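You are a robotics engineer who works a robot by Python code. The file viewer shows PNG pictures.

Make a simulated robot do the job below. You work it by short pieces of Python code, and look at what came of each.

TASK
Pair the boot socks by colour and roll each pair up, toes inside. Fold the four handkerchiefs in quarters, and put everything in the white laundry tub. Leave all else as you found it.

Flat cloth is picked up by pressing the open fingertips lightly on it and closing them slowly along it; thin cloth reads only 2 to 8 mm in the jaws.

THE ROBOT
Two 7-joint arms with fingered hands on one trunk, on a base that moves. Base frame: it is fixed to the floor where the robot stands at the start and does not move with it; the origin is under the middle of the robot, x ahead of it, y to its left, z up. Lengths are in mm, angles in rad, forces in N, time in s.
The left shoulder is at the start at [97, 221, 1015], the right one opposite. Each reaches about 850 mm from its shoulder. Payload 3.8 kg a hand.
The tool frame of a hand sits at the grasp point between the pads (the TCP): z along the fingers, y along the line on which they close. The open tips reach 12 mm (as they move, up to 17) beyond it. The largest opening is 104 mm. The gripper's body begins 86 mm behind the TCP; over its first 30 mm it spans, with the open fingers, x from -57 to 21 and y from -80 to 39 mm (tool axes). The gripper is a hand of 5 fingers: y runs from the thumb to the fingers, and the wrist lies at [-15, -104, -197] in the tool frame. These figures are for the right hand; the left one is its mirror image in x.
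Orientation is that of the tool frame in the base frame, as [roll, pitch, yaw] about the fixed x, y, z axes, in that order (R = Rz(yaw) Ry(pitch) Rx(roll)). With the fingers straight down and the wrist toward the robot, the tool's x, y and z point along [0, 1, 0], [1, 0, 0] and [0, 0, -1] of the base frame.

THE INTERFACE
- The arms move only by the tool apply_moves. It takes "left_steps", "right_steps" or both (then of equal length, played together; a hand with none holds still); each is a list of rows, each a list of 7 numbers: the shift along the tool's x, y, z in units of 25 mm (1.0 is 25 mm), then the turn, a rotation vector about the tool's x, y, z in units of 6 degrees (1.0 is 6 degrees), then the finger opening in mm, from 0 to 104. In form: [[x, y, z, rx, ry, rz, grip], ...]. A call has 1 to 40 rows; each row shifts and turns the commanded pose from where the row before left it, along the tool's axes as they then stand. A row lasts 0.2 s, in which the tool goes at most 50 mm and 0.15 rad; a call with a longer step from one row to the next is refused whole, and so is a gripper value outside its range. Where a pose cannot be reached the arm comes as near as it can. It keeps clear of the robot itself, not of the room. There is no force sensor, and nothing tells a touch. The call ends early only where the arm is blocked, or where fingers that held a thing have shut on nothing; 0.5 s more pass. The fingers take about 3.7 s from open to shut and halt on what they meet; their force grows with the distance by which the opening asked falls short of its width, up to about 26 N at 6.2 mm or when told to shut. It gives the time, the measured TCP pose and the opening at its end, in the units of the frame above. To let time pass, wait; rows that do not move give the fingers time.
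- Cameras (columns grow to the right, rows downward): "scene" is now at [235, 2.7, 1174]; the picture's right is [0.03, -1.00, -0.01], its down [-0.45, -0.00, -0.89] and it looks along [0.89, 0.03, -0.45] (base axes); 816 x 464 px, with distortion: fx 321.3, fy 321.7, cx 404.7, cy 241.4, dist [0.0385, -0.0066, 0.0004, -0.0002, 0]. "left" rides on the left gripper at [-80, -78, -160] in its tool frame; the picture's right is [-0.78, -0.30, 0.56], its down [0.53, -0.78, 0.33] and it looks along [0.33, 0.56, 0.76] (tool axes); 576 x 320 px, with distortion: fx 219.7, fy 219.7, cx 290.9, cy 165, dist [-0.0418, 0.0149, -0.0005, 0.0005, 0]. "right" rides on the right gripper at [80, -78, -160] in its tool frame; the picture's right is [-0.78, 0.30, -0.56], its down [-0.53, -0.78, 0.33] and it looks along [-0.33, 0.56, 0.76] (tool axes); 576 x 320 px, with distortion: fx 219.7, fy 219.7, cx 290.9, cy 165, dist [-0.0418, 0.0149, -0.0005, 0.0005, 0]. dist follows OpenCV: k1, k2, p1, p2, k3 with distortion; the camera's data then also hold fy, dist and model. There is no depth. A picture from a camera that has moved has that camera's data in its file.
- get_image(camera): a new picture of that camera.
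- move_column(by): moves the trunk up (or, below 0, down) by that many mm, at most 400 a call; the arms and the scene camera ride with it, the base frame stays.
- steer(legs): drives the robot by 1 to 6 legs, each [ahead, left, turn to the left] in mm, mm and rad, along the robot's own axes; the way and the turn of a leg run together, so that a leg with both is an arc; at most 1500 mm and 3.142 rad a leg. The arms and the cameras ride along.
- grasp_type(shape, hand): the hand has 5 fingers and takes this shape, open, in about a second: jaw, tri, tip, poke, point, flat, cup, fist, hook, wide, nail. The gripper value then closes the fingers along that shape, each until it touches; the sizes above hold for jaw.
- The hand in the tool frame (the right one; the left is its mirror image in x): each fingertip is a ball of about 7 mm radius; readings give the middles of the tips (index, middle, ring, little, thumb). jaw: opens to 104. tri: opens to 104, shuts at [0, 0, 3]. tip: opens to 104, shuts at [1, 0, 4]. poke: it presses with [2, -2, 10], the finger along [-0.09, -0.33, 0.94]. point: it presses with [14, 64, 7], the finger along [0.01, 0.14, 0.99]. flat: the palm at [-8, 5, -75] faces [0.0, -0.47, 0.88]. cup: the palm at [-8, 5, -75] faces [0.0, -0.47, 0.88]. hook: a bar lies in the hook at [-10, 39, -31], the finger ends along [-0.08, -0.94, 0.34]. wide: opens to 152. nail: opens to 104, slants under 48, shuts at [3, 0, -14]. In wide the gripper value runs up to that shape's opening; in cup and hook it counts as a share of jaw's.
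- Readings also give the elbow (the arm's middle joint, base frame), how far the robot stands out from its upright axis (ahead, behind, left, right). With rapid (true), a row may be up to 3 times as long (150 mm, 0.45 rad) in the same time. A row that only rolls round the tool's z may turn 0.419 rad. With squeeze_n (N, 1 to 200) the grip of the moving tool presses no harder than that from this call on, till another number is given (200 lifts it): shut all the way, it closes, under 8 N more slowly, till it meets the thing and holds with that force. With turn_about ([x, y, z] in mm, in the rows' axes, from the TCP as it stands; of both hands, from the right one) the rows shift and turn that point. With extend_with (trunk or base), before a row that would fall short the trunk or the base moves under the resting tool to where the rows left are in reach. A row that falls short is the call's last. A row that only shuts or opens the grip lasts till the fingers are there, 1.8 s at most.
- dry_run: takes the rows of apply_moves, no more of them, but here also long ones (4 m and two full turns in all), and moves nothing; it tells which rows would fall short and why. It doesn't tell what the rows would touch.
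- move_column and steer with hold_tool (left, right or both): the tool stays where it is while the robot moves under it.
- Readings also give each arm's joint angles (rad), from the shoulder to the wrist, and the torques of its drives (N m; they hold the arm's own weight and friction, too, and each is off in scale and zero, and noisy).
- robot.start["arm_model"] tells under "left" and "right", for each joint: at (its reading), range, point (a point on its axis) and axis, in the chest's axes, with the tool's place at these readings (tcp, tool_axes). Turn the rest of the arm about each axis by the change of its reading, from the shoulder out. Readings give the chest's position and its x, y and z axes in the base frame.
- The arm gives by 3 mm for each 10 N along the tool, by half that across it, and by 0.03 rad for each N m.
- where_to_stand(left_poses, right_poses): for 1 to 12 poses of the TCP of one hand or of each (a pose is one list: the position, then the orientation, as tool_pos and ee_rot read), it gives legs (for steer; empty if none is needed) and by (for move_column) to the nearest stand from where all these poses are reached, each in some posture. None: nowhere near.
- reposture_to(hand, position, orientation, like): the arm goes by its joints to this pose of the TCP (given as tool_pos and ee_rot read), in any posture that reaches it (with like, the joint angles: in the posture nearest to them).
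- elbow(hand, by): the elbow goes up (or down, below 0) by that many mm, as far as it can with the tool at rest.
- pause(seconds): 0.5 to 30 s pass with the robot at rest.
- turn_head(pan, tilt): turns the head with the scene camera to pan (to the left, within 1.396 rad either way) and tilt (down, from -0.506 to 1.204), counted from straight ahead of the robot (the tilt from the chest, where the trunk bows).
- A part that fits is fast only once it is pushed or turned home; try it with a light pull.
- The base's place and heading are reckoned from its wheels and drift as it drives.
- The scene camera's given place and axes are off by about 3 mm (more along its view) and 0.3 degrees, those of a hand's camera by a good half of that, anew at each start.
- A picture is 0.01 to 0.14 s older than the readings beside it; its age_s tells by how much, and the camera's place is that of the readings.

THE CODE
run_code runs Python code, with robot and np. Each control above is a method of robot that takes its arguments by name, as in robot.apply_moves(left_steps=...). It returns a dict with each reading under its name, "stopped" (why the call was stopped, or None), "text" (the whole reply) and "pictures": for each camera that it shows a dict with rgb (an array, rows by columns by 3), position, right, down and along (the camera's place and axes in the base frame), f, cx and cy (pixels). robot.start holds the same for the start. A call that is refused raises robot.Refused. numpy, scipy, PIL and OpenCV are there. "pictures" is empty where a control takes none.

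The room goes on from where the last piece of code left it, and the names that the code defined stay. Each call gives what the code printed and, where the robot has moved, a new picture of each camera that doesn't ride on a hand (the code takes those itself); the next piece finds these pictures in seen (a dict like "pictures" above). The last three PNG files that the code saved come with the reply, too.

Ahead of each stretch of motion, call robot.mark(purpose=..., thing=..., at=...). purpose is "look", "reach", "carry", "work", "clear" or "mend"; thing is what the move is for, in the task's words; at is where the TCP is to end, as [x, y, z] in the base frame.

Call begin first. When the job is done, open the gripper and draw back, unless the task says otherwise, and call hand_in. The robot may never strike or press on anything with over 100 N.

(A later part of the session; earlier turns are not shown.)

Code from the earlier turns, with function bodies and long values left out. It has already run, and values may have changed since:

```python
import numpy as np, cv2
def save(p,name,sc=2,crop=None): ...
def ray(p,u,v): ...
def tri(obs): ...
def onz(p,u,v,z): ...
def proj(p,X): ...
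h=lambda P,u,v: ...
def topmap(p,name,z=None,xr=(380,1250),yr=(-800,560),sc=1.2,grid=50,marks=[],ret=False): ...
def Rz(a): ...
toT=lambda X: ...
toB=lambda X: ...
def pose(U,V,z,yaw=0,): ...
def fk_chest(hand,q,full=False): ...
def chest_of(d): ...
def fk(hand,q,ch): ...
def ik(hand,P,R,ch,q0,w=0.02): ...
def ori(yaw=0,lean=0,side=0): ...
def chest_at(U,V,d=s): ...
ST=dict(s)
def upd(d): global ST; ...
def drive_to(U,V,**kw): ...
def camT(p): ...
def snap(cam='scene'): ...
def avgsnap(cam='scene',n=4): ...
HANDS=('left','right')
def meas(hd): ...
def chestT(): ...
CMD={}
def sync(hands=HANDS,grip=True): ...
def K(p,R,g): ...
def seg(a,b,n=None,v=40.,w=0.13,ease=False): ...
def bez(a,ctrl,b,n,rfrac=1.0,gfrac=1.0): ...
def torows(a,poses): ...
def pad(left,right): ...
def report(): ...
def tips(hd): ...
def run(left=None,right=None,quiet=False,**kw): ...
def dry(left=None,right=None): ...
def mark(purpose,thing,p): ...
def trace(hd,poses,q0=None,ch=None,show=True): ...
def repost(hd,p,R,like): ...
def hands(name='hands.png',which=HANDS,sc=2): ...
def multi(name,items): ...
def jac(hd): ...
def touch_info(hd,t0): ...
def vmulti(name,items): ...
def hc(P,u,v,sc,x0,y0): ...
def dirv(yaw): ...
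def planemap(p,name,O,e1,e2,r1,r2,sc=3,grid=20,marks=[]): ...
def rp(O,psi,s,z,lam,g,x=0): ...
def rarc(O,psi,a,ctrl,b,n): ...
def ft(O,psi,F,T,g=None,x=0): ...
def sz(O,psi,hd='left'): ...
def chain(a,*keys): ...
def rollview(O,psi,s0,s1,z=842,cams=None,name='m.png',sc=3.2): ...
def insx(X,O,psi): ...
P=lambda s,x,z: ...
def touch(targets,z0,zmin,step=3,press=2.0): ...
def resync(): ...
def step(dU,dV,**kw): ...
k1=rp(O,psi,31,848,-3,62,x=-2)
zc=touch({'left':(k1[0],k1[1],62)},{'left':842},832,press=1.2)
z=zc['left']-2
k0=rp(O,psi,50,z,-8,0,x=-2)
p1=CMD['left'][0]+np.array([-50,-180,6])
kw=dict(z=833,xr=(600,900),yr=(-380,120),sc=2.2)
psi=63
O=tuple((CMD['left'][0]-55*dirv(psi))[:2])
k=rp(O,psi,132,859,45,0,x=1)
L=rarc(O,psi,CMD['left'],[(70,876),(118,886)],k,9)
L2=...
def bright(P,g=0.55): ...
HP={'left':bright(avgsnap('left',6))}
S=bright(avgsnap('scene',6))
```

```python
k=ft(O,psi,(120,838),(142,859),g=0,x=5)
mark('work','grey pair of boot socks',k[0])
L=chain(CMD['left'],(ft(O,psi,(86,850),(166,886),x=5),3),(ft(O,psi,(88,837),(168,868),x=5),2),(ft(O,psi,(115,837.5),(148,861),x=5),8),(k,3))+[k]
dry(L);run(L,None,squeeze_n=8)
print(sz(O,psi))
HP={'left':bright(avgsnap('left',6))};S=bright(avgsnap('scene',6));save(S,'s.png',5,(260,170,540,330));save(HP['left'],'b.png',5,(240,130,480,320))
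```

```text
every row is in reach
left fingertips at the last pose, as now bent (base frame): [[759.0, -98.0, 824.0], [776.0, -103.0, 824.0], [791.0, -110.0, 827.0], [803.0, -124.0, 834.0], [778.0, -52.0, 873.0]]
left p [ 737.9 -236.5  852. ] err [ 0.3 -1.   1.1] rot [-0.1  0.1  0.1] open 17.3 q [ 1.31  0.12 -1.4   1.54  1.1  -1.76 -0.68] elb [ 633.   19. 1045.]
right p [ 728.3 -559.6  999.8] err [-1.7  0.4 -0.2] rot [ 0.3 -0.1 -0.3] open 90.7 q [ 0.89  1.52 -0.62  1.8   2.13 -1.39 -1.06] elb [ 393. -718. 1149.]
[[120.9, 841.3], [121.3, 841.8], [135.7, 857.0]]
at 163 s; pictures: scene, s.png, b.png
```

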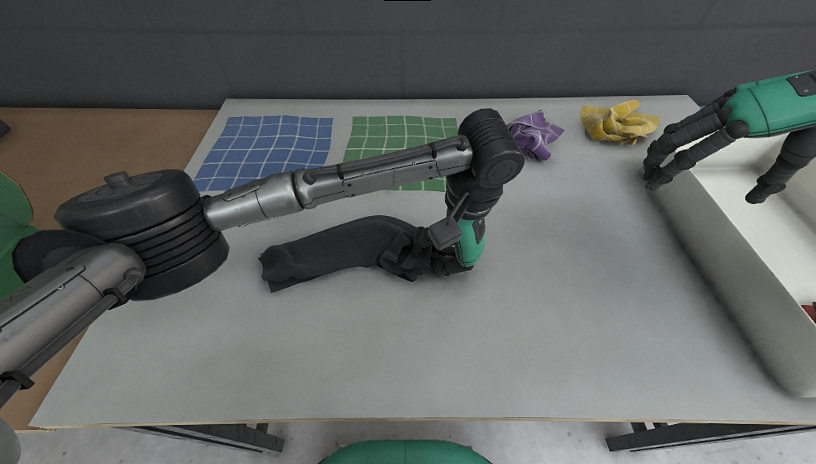

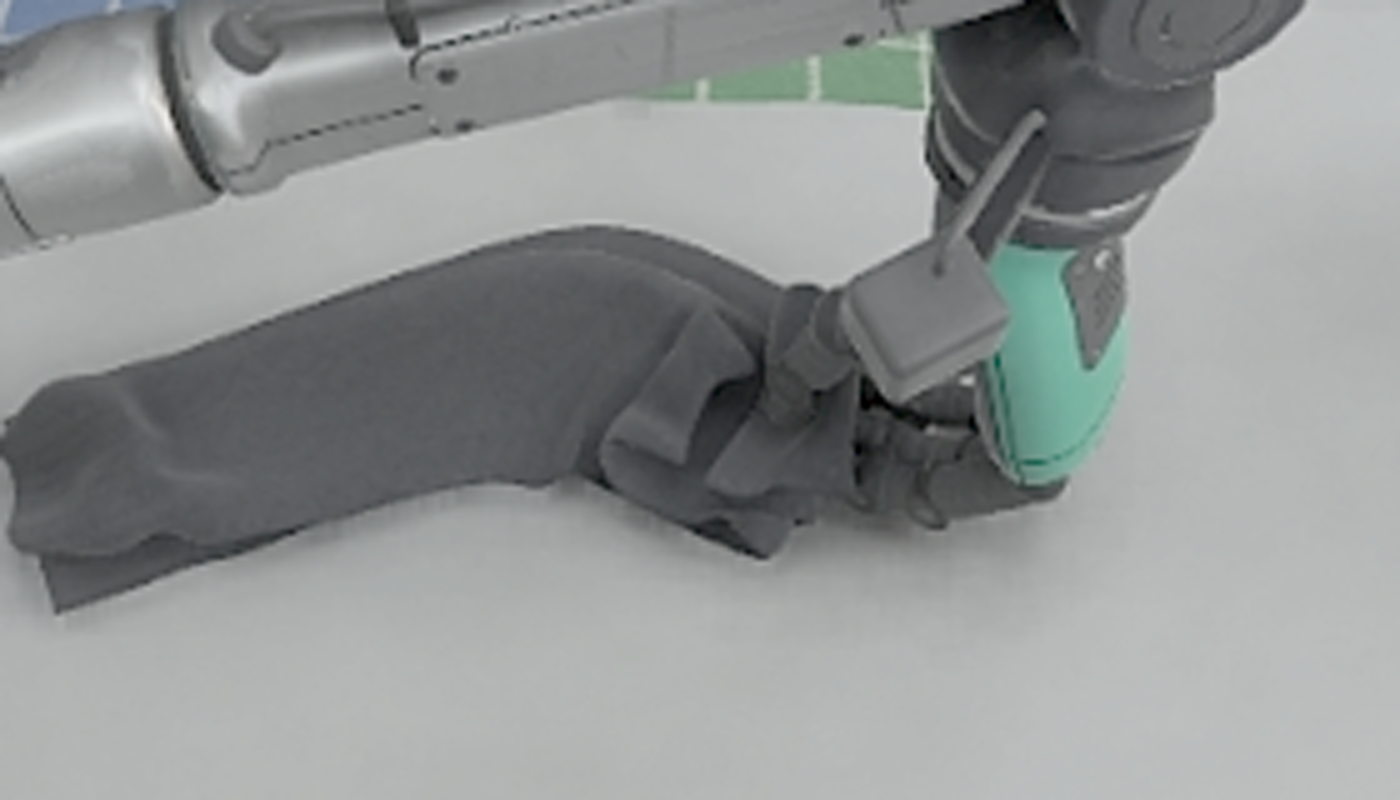

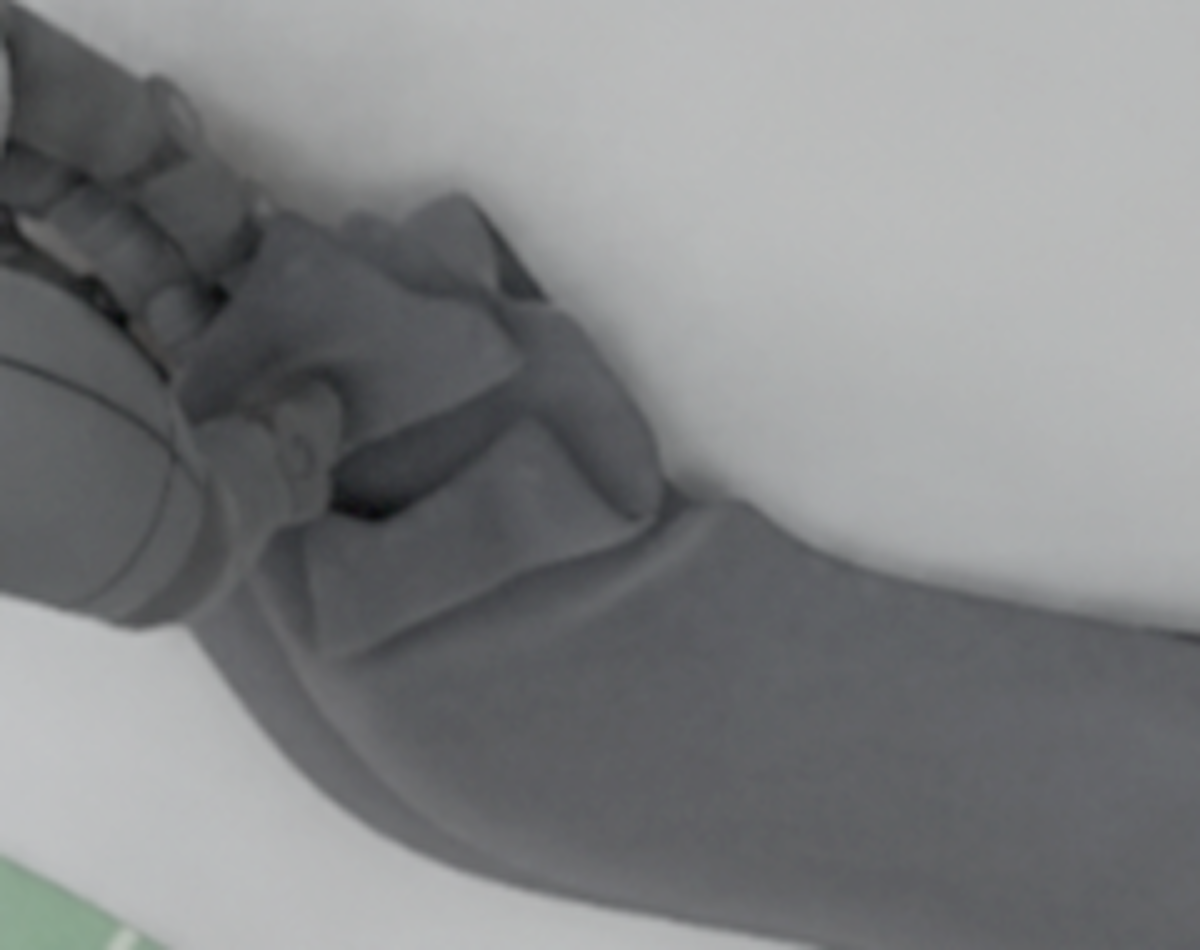

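```python
O2=(766,-152);psi2=85
k=rp(O2,psi2,0,869,43,0)
mark('work','grey pair of boot socks',k[0])
L=bez(CMD['left'],[np.array([741,-230,897]),np.array([762,-178,903])],k,12)
dry(L);run(L,None)
print(sz(O2,psi2))
HP={'left':bright(avgsnap('left',6))};S=bright(avgsnap('scene',6));save(S,'s.png',5,(230,170,510,330));save(HP['left'],'b.png',5,(240,130,480,320))
```

```text
every row is in reach
left fingertips at the last pose, as now bent (base frame): [[777.0, -4.0, 875.0], [794.0, 0.0, 875.0], [810.0, 3.0, 875.0], [824.0, 13.0, 886.0], [780.0, 14.0, 862.0]]
left p [ 766.5 -151.7  868.8] err [ 0.5  0.3 -0.2] rot [-0.   0.2  0.3] open 10.1 q [ 0.59  0.64 -0.57  1.53  2.13 -1.24 -1.45] elb [492. 175. 945.]
right p [ 728.7 -559.1 1000.1] err [-1.3  0.9  0.1] rot [ 0.3 -0.1 -0.3] open 90.7 q [ 0.89  1.52 -0.61  1.8   2.13 -1.39 -1.06] elb [ 394. -719. 1148.]
[[-11.4, 874.0], [-10.6, 874.1], [5.2, 862.5]]
at 166 s; pictures: scene, s.png, b.png
```

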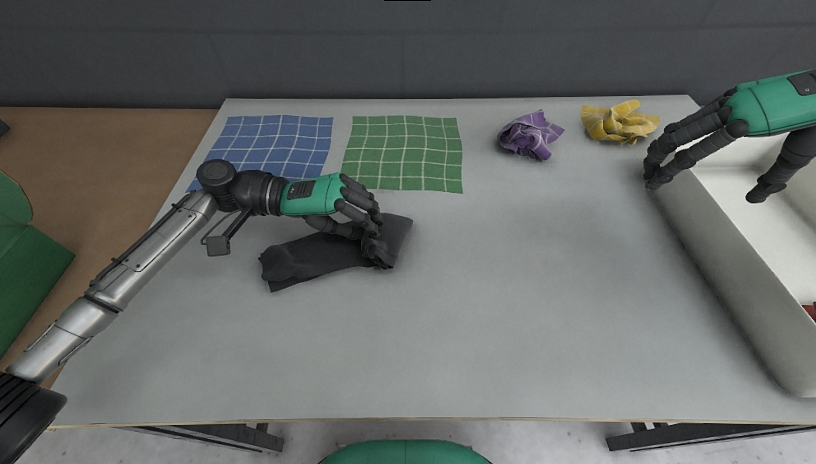

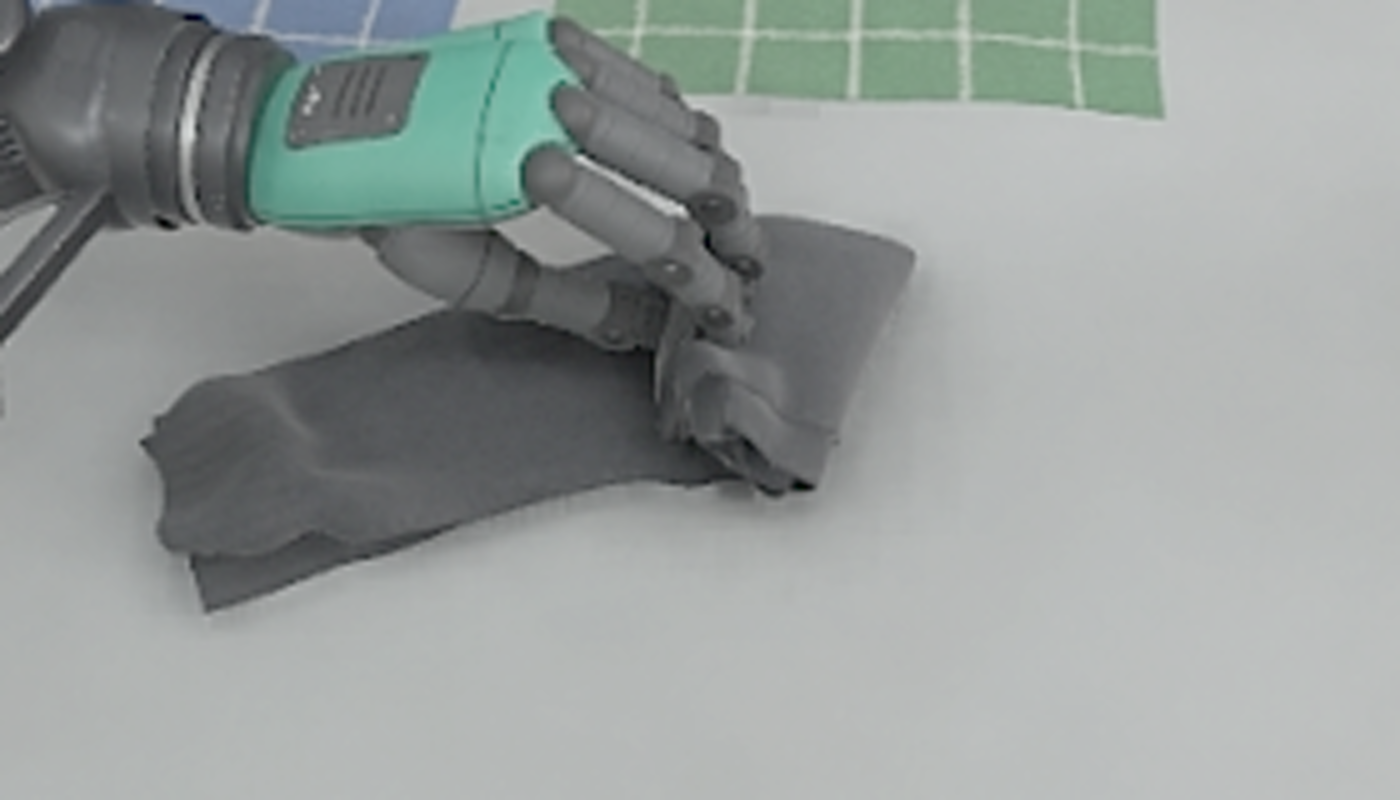

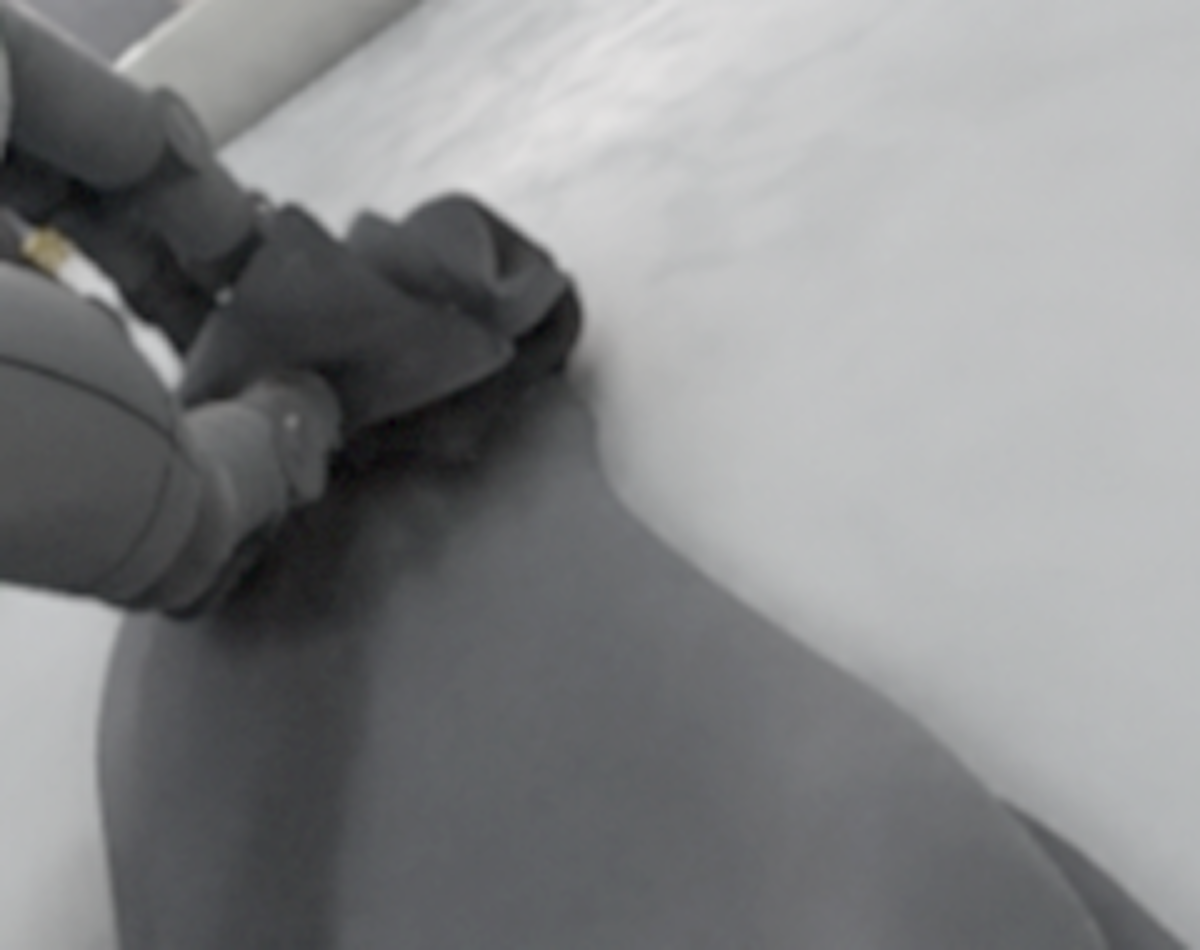

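```python
def look_roll(O,psi,crop,s0=-90,s1=220,z=848):
    global HP,S
    HP={'left':bright(avgsnap('left',6))};S=bright(avgsnap('scene',6));save(S,'s.png',5,crop);rollview(O,psi,s0,s1,z=z)
O,psi=O2,psi2
L=chain(CMD['left'],(ft(O,psi,(-4,862),(11,850),g=0),2),(ft(O,psi,(-2,858),(45,850)),6),(ft(O,psi,(-14,892),(45,896)),3),(ft(O,psi,(-40,895),(25,920)),2))
mark('clear','grey pair of boot socks',L[-1][0])
run(L,None)
look_roll(O,psi,(230,170,510,330))
```

```text
left p [ 766.4 -160.8  910.4] err [ 1.2 -0.1 -0.2] rot [ 0.4 -0.   0.1] open 54.0 q [ 1.24  0.49 -1.08  1.72  1.34 -1.64 -0.56] elb [ 608.  128. 1046.]
right p [ 728.8 -559.6 1000. ] err [-1.2  0.4  0. ] rot [ 0.3 -0.1 -0.3] open 90.7 q [ 0.89  1.52 -0.61  1.8   2.13 -1.39 -1.06] elb [ 394. -719. 1148.]
at 169 s; pictures: scene, s.png, m.png
```

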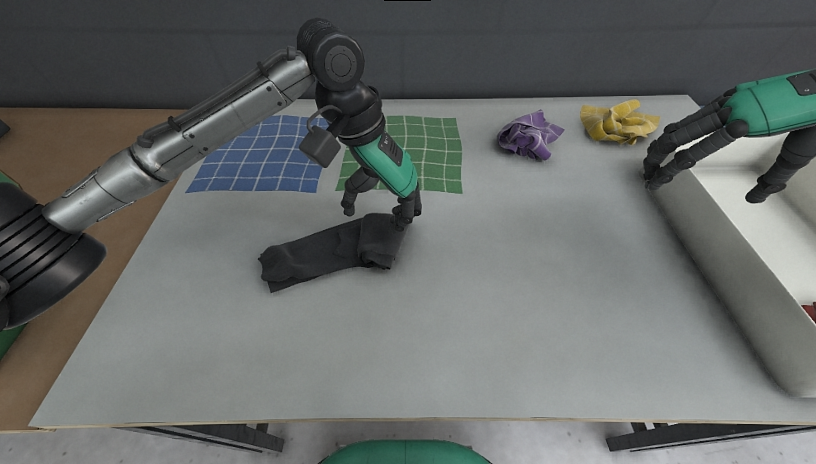

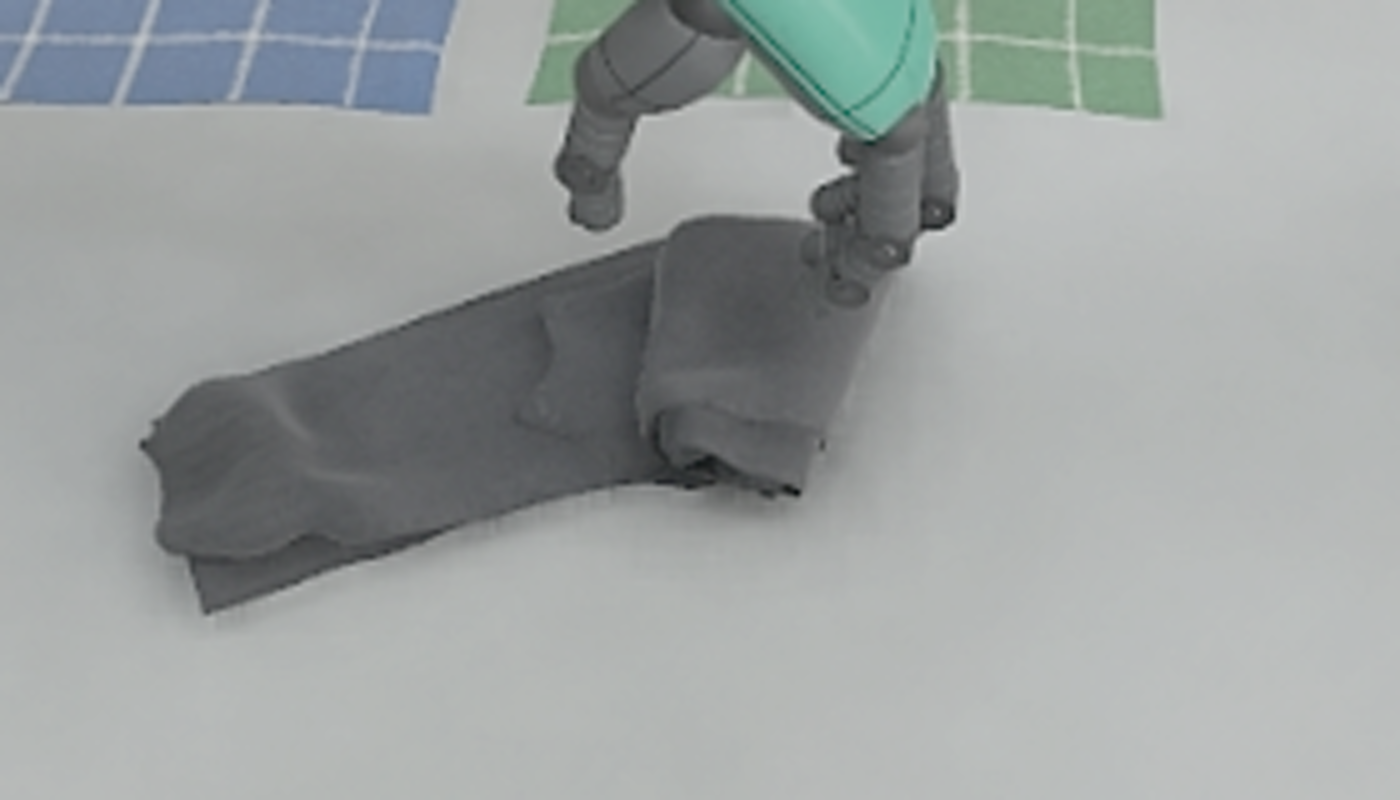

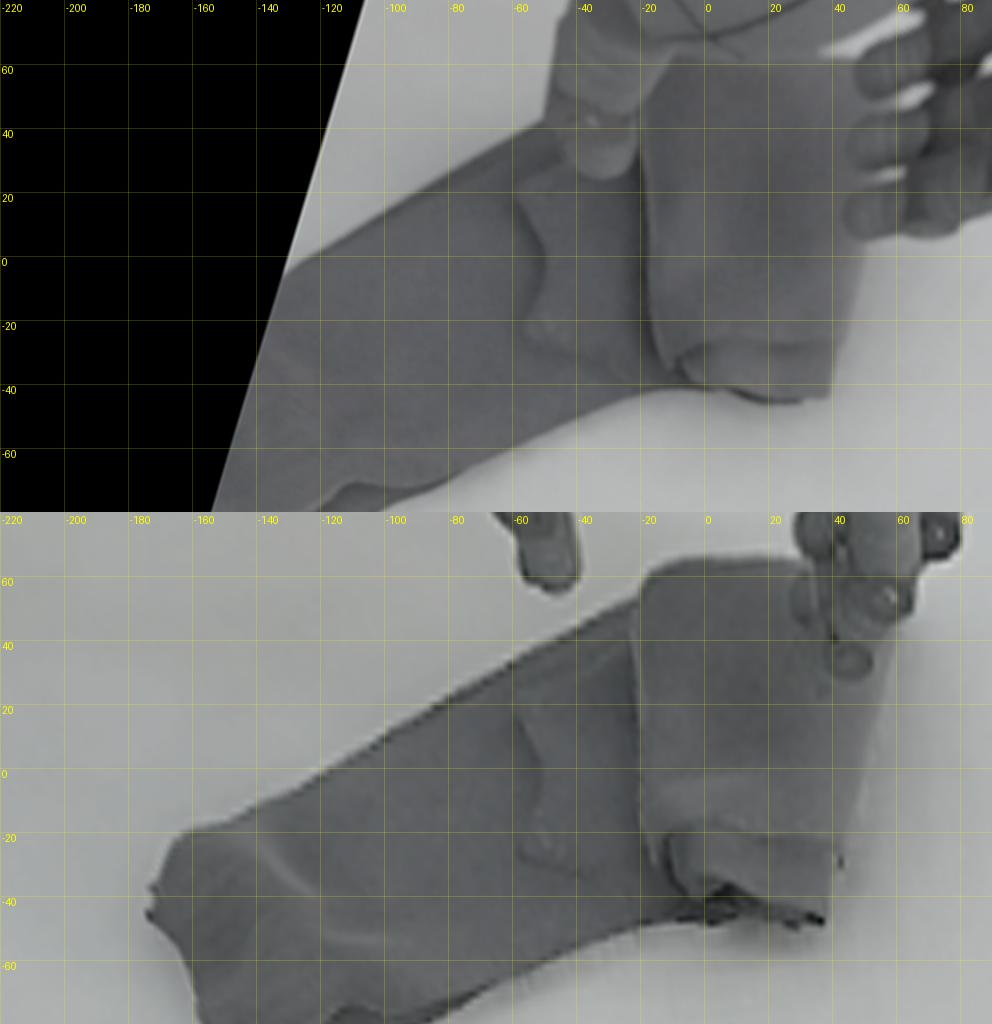

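```python
topmap(S,'m.png',z=836,xr=(640,860),yr=(-240,80),sc=4)
O=(722,12);psi=108
ks=[rp(O,psi,-35,845,0,46),rp((740,-120),100,0,1030,20,0),rp((705,-320),90,0,1235,35,0)]
trace('left',ks)
```

```text
[733. -21. 845.] e 0 0 q [ 0.86  1.23 -0.97  2.03  1.63 -0.95 -0.65] margin 0.48 elbow [ 454.  281. 1075.]
[ 740. -120. 1030.] e 0 0 q [ 1.06  1.08 -0.76  2.07  1.94 -1.04 -0.6 ] margin 0.44 elbow [ 499.  262. 1078.]
[ 705. -320. 1235.] e 0 0 q [ 1.57  0.47 -0.87  1.83  1.88 -0.99 -0.22] margin 0.68 elbow [ 632.  125. 1137.]
at 169 s; pictures: m.png
```

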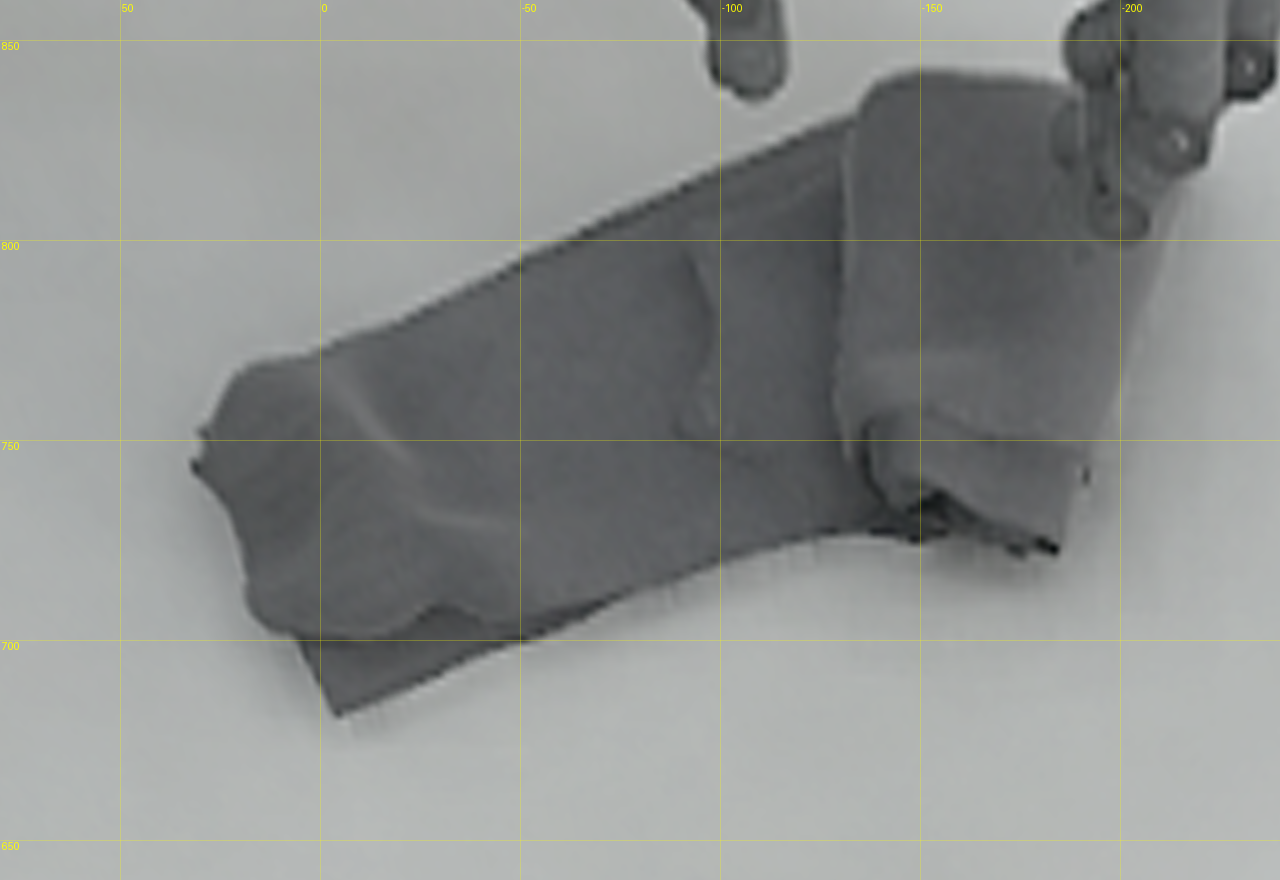

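```python
O=(717,13);psi=113
k1=rp(O,psi,-33,852,0,42,x=-3)
mark('mend','grey pair of boot socks',k1[0]-[0,0,8])
run(bez(CMD['left'],[[760,-100,925],k1[0]+[0,0,70]],k1,8),None,quiet=True)
zc=touch({'left':(k1[0],k1[1],42)},{'left':841},832,press=1.5);print(zc)
k=K([*k1[0][:2],zc['left']-3],k1[1],0)
run(seg(CMD['left'],k,9)+[k]*2,None,squeeze_n=8)
print(ST['left_fingertips'])
k2=rp(O,psi,-75,905,10,0)
run(seg(k,k2,4),None)
HP={'left':bright(avgsnap('left',6))};S=bright(avgsnap('scene',6));save(S,'s.png',5,(200,150,480,320));save(HP['left'],'b.png',4,(200,60,480,320))
```

```text
left 841 3.3; 
{'left': np.float64(844.0)}
left p [727.2 -19.9 843.5] err [ 0.1 -1.3  2.5] rot [-0.1  0.1 -0. ] open 15.8 q [ 0.65  1.22 -0.75  2.08  1.52 -0.97 -0.54] elb [ 440.  282. 1061.]
right p [ 728.3 -559.5 1000.3] err [-1.7  0.5  0.3] rot [ 0.3 -0.1 -0.3] open 90.7 q [ 0.89  1.52 -0.61  1.8   2.13 -1.39 -1.06] elb [ 393. -718. 1149.]
[[-6.5, 13.2, 3.5], [10.6, 14.3, 3.5], [28.1, 10.8, -0.5], [43.5, 12.8, -11.9], [-1.1, -8.7, 1.4]]
left p [746.4 -56.9 905.3] err [ 0.1 -0.9  0.3] rot [ 0.2  0.1 -0. ] open 10.4 q [ 0.72  1.2  -0.71  2.11  1.64 -0.92 -0.52] elb [ 449.  279. 1063.]
right p [ 728.5 -559.3 1000.5] err [-1.5  0.7  0.5] rot [ 0.3 -0.1 -0.3] open 90.7 q [ 0.9   1.52 -0.61  1.8   2.13 -1.39 -1.05] elb [ 394. -719. 1148.]
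at 176 s; pictures: scene, s.png, b.png
```

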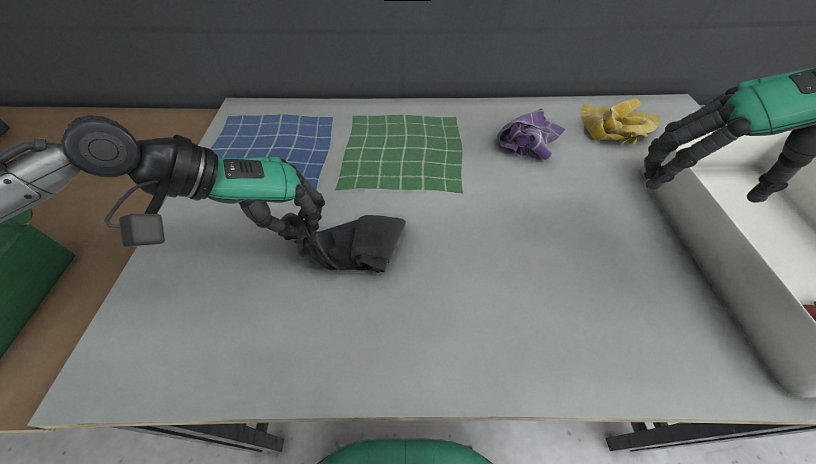

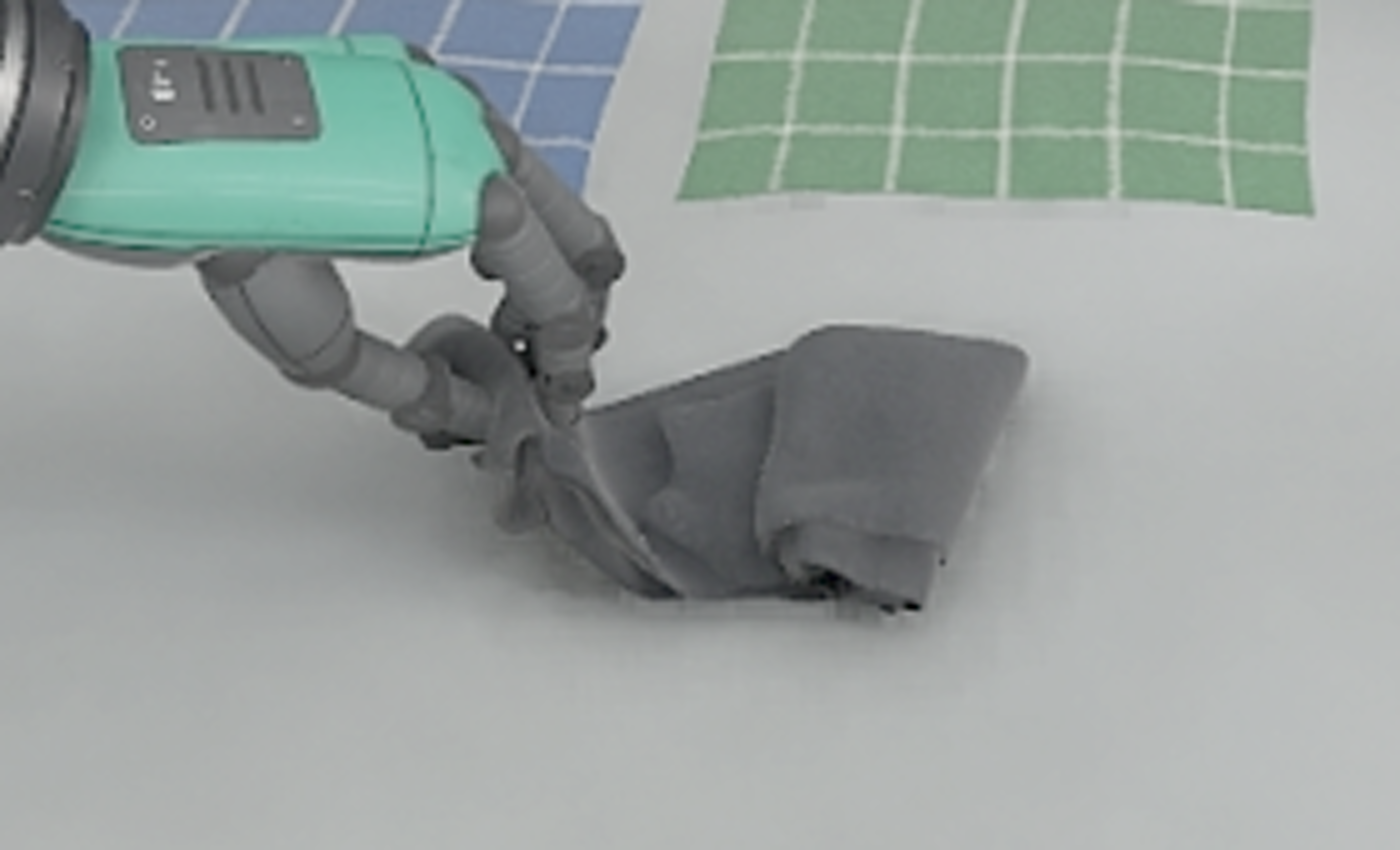

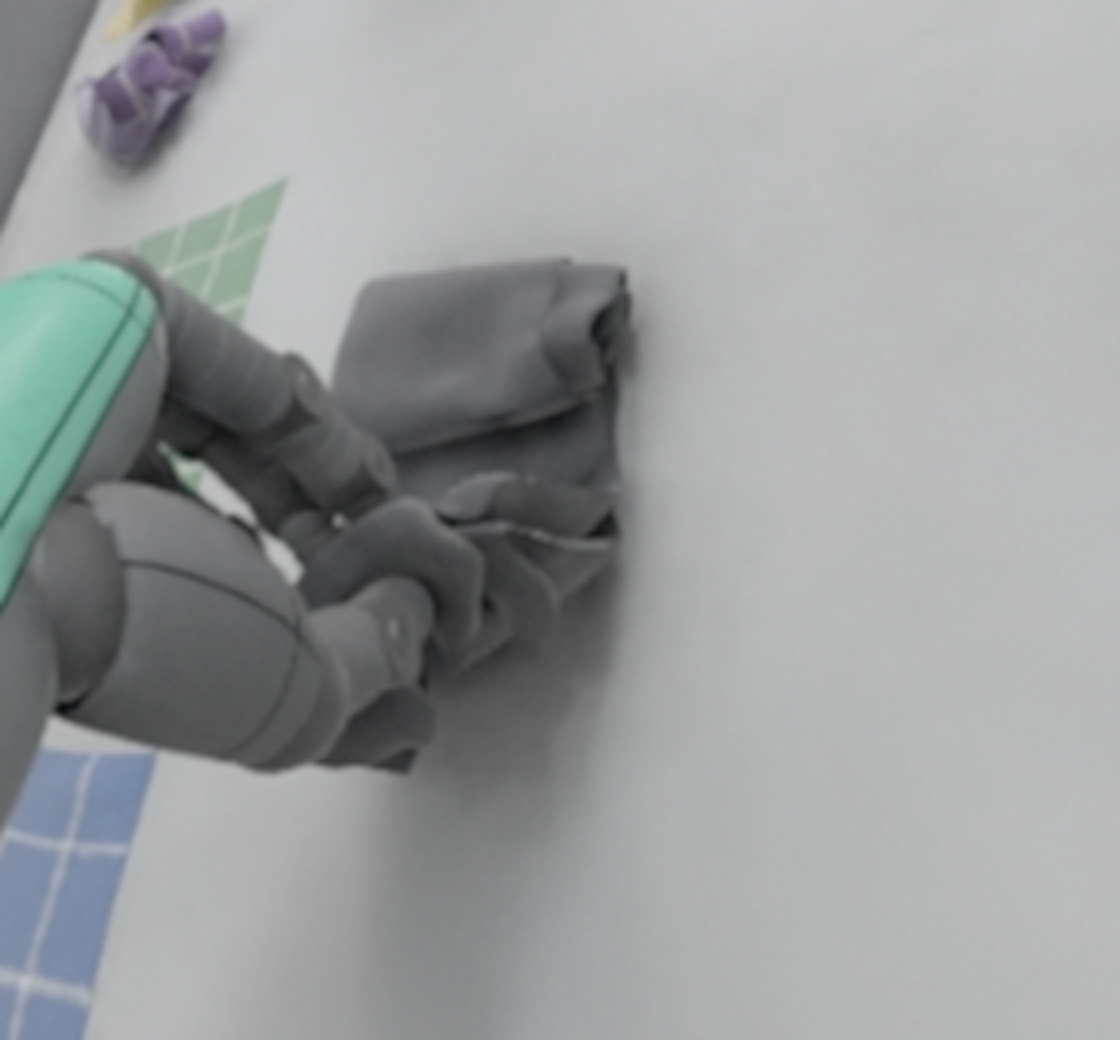

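```python
k=rp((725,-255),95,0,1190,30,0)
mark('mend','grey pair of boot socks',k[0])
L=bez(CMD['left'],[[775,-150,1030]],k,14)
dry(L);run(L,None)
HP={a:bright(avgsnap(a,4)) for a in HANDS};S=bright(avgsnap('scene',4));save(S,'s.png',3,(250,0,650,340));save(HP['right'],'b.png',2)
```

```text
every row is in reach
left fingertips at the last pose, as now bent (base frame): [[762.0, -113.0, 1192.0], [778.0, -109.0, 1194.0], [793.0, -99.0, 1194.0], [806.0, -90.0, 1205.0], [761.0, -95.0, 1185.0]]
left p [ 726.7 -256.4 1190.6] err [ 1.7 -1.4  0.6] rot [-0.   0.5  0.2] open 10.1 q [ 1.36  0.55 -0.68  1.92  1.76 -1.18 -0.21] elb [ 612.  149. 1088.]
right p [ 728.6 -559.4 1000.2] err [-1.4  0.6  0.2] rot [ 0.3 -0.1 -0.3] open 90.7 q [ 0.89  1.52 -0.62  1.8   2.13 -1.39 -1.06] elb [ 393. -719. 1149.]
at 179 s; pictures: scene, s.png, b.png
```

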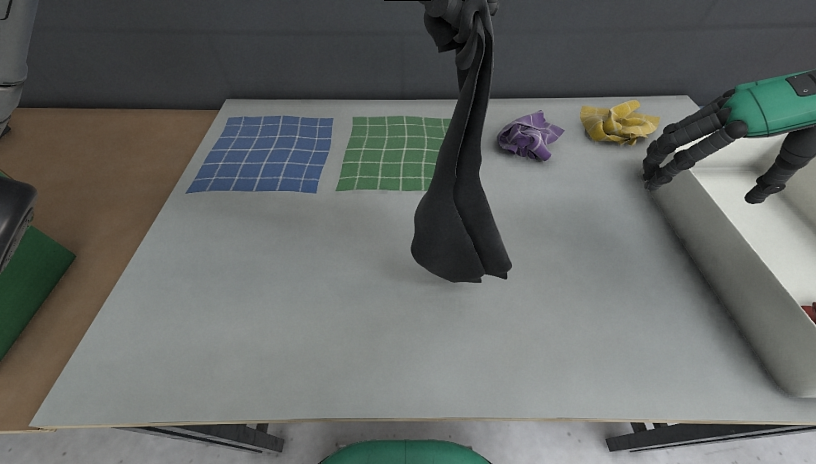

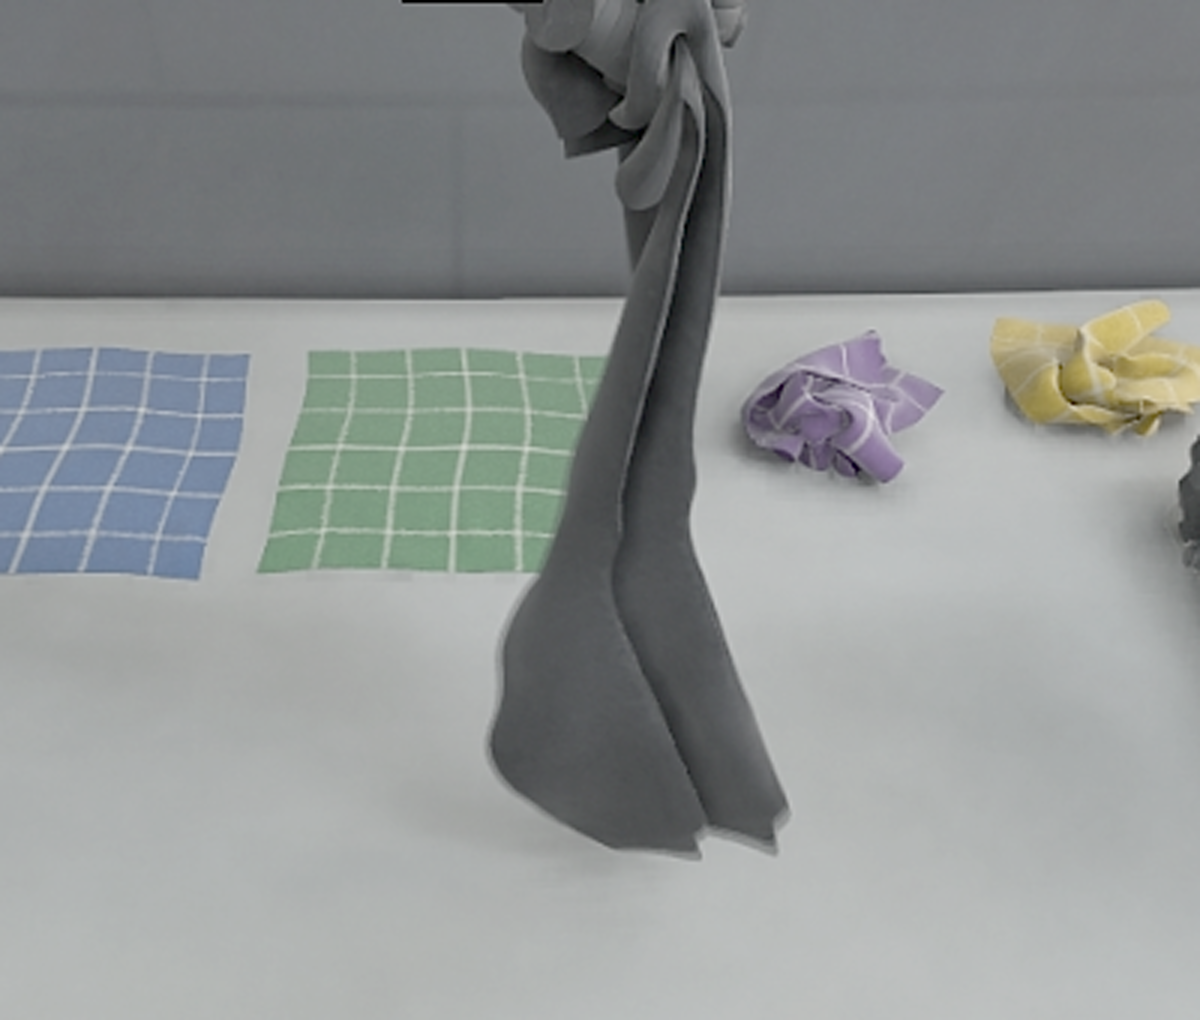

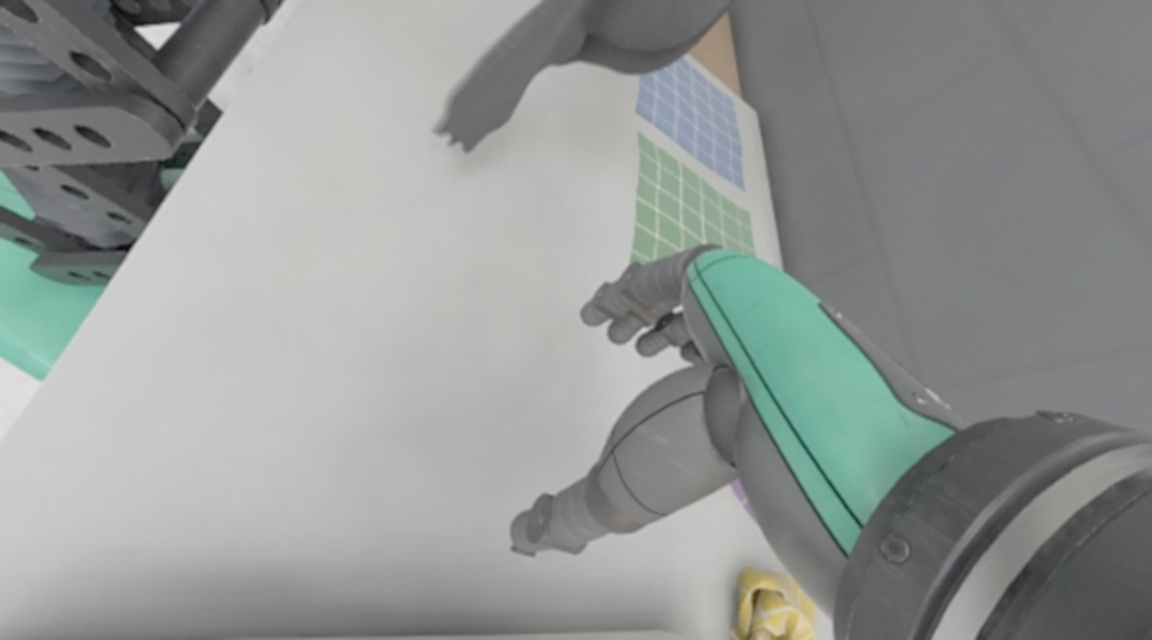

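```python
print(tri([hc(S,776,852,3,250,0),h(HP['right'],467,152)]),tri([hc(S,790,815,3,250,0),h(HP['right'],467,152)]),tri([hc(S,776,852,3,250,0),h(HP['right'],435,130)]))
k=rp((722,-60),105,0,975,20,0)
mark('mend','grey pair of boot socks',k[0])
L=bez(CMD['left'],[[728,-190,1110]],k,11)
run(L,None)
HP={a:bright(avgsnap(a,4)) for a in HANDS};S=bright(avgsnap('scene',4));save(S,'s.png',4,(220,100,580,340))
```

```text
(array([ 667.21193564, -347.12102231,  896.92273876]), [6.7, 6.7]) (array([ 672.09024787, -353.79542923,  907.87779103]), [0.3, 0.3]) (array([ 649.67515649, -344.89224169,  906.77133957]), [4.3, 4.3])
left p [722.9 -60.6 975. ] err [ 0.9 -0.6  0. ] rot [-0.1  0.2  0.1] open 10.1 q [ 0.55  1.26 -0.4   2.15  1.98 -0.96 -0.76] elb [ 428.  289. 1073.]
right p [ 728.5 -559.1 1000.4] err [-1.5  0.9  0.4] rot [ 0.3 -0.1 -0.4] open 90.7 q [ 0.89  1.52 -0.61  1.8   2.13 -1.39 -1.06] elb [ 393. -719. 1149.]
at 182 s; pictures: scene, s.png
```

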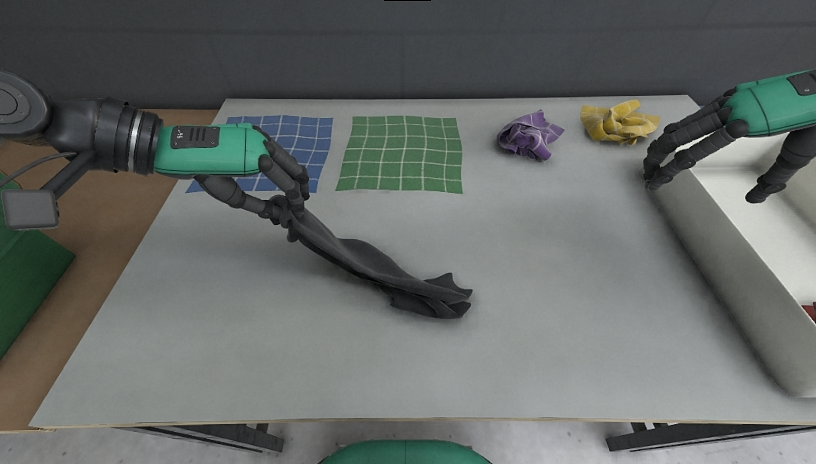

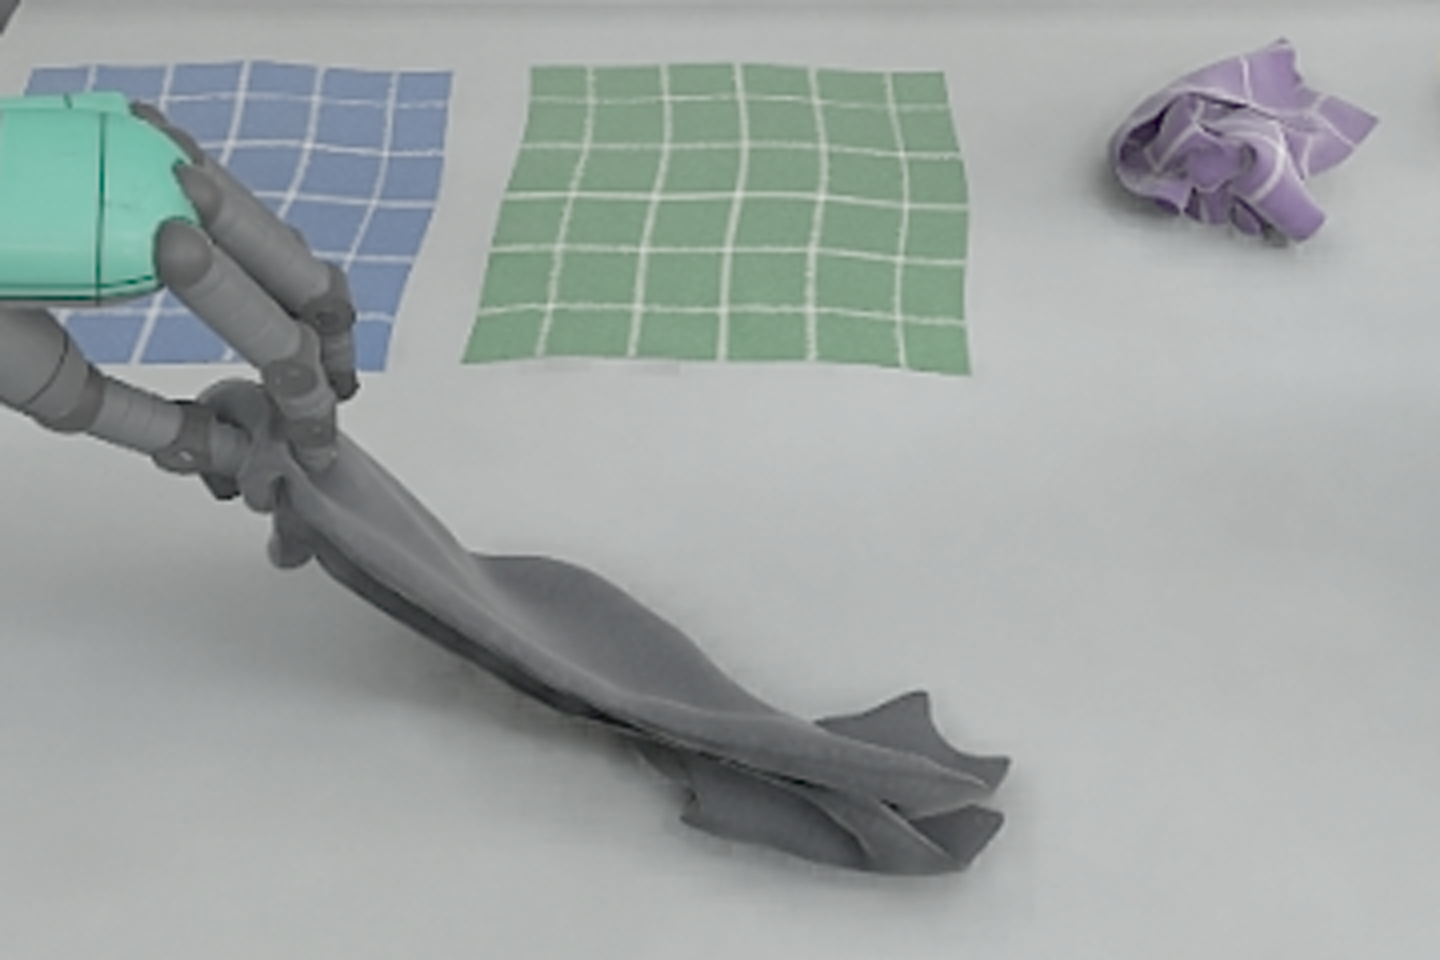

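```python
HP={a:bright(avgsnap(a,8),.5) for a in HANDS};S=bright(avgsnap('scene',8),.5)
save(S,'s.png',8,(320,220,490,340));save(HP['right'],'a.png',7,(140,0,320,130));save(HP['left'],'b.png',3)
```

```text
at 183 s; pictures: s.png, a.png, b.png
```

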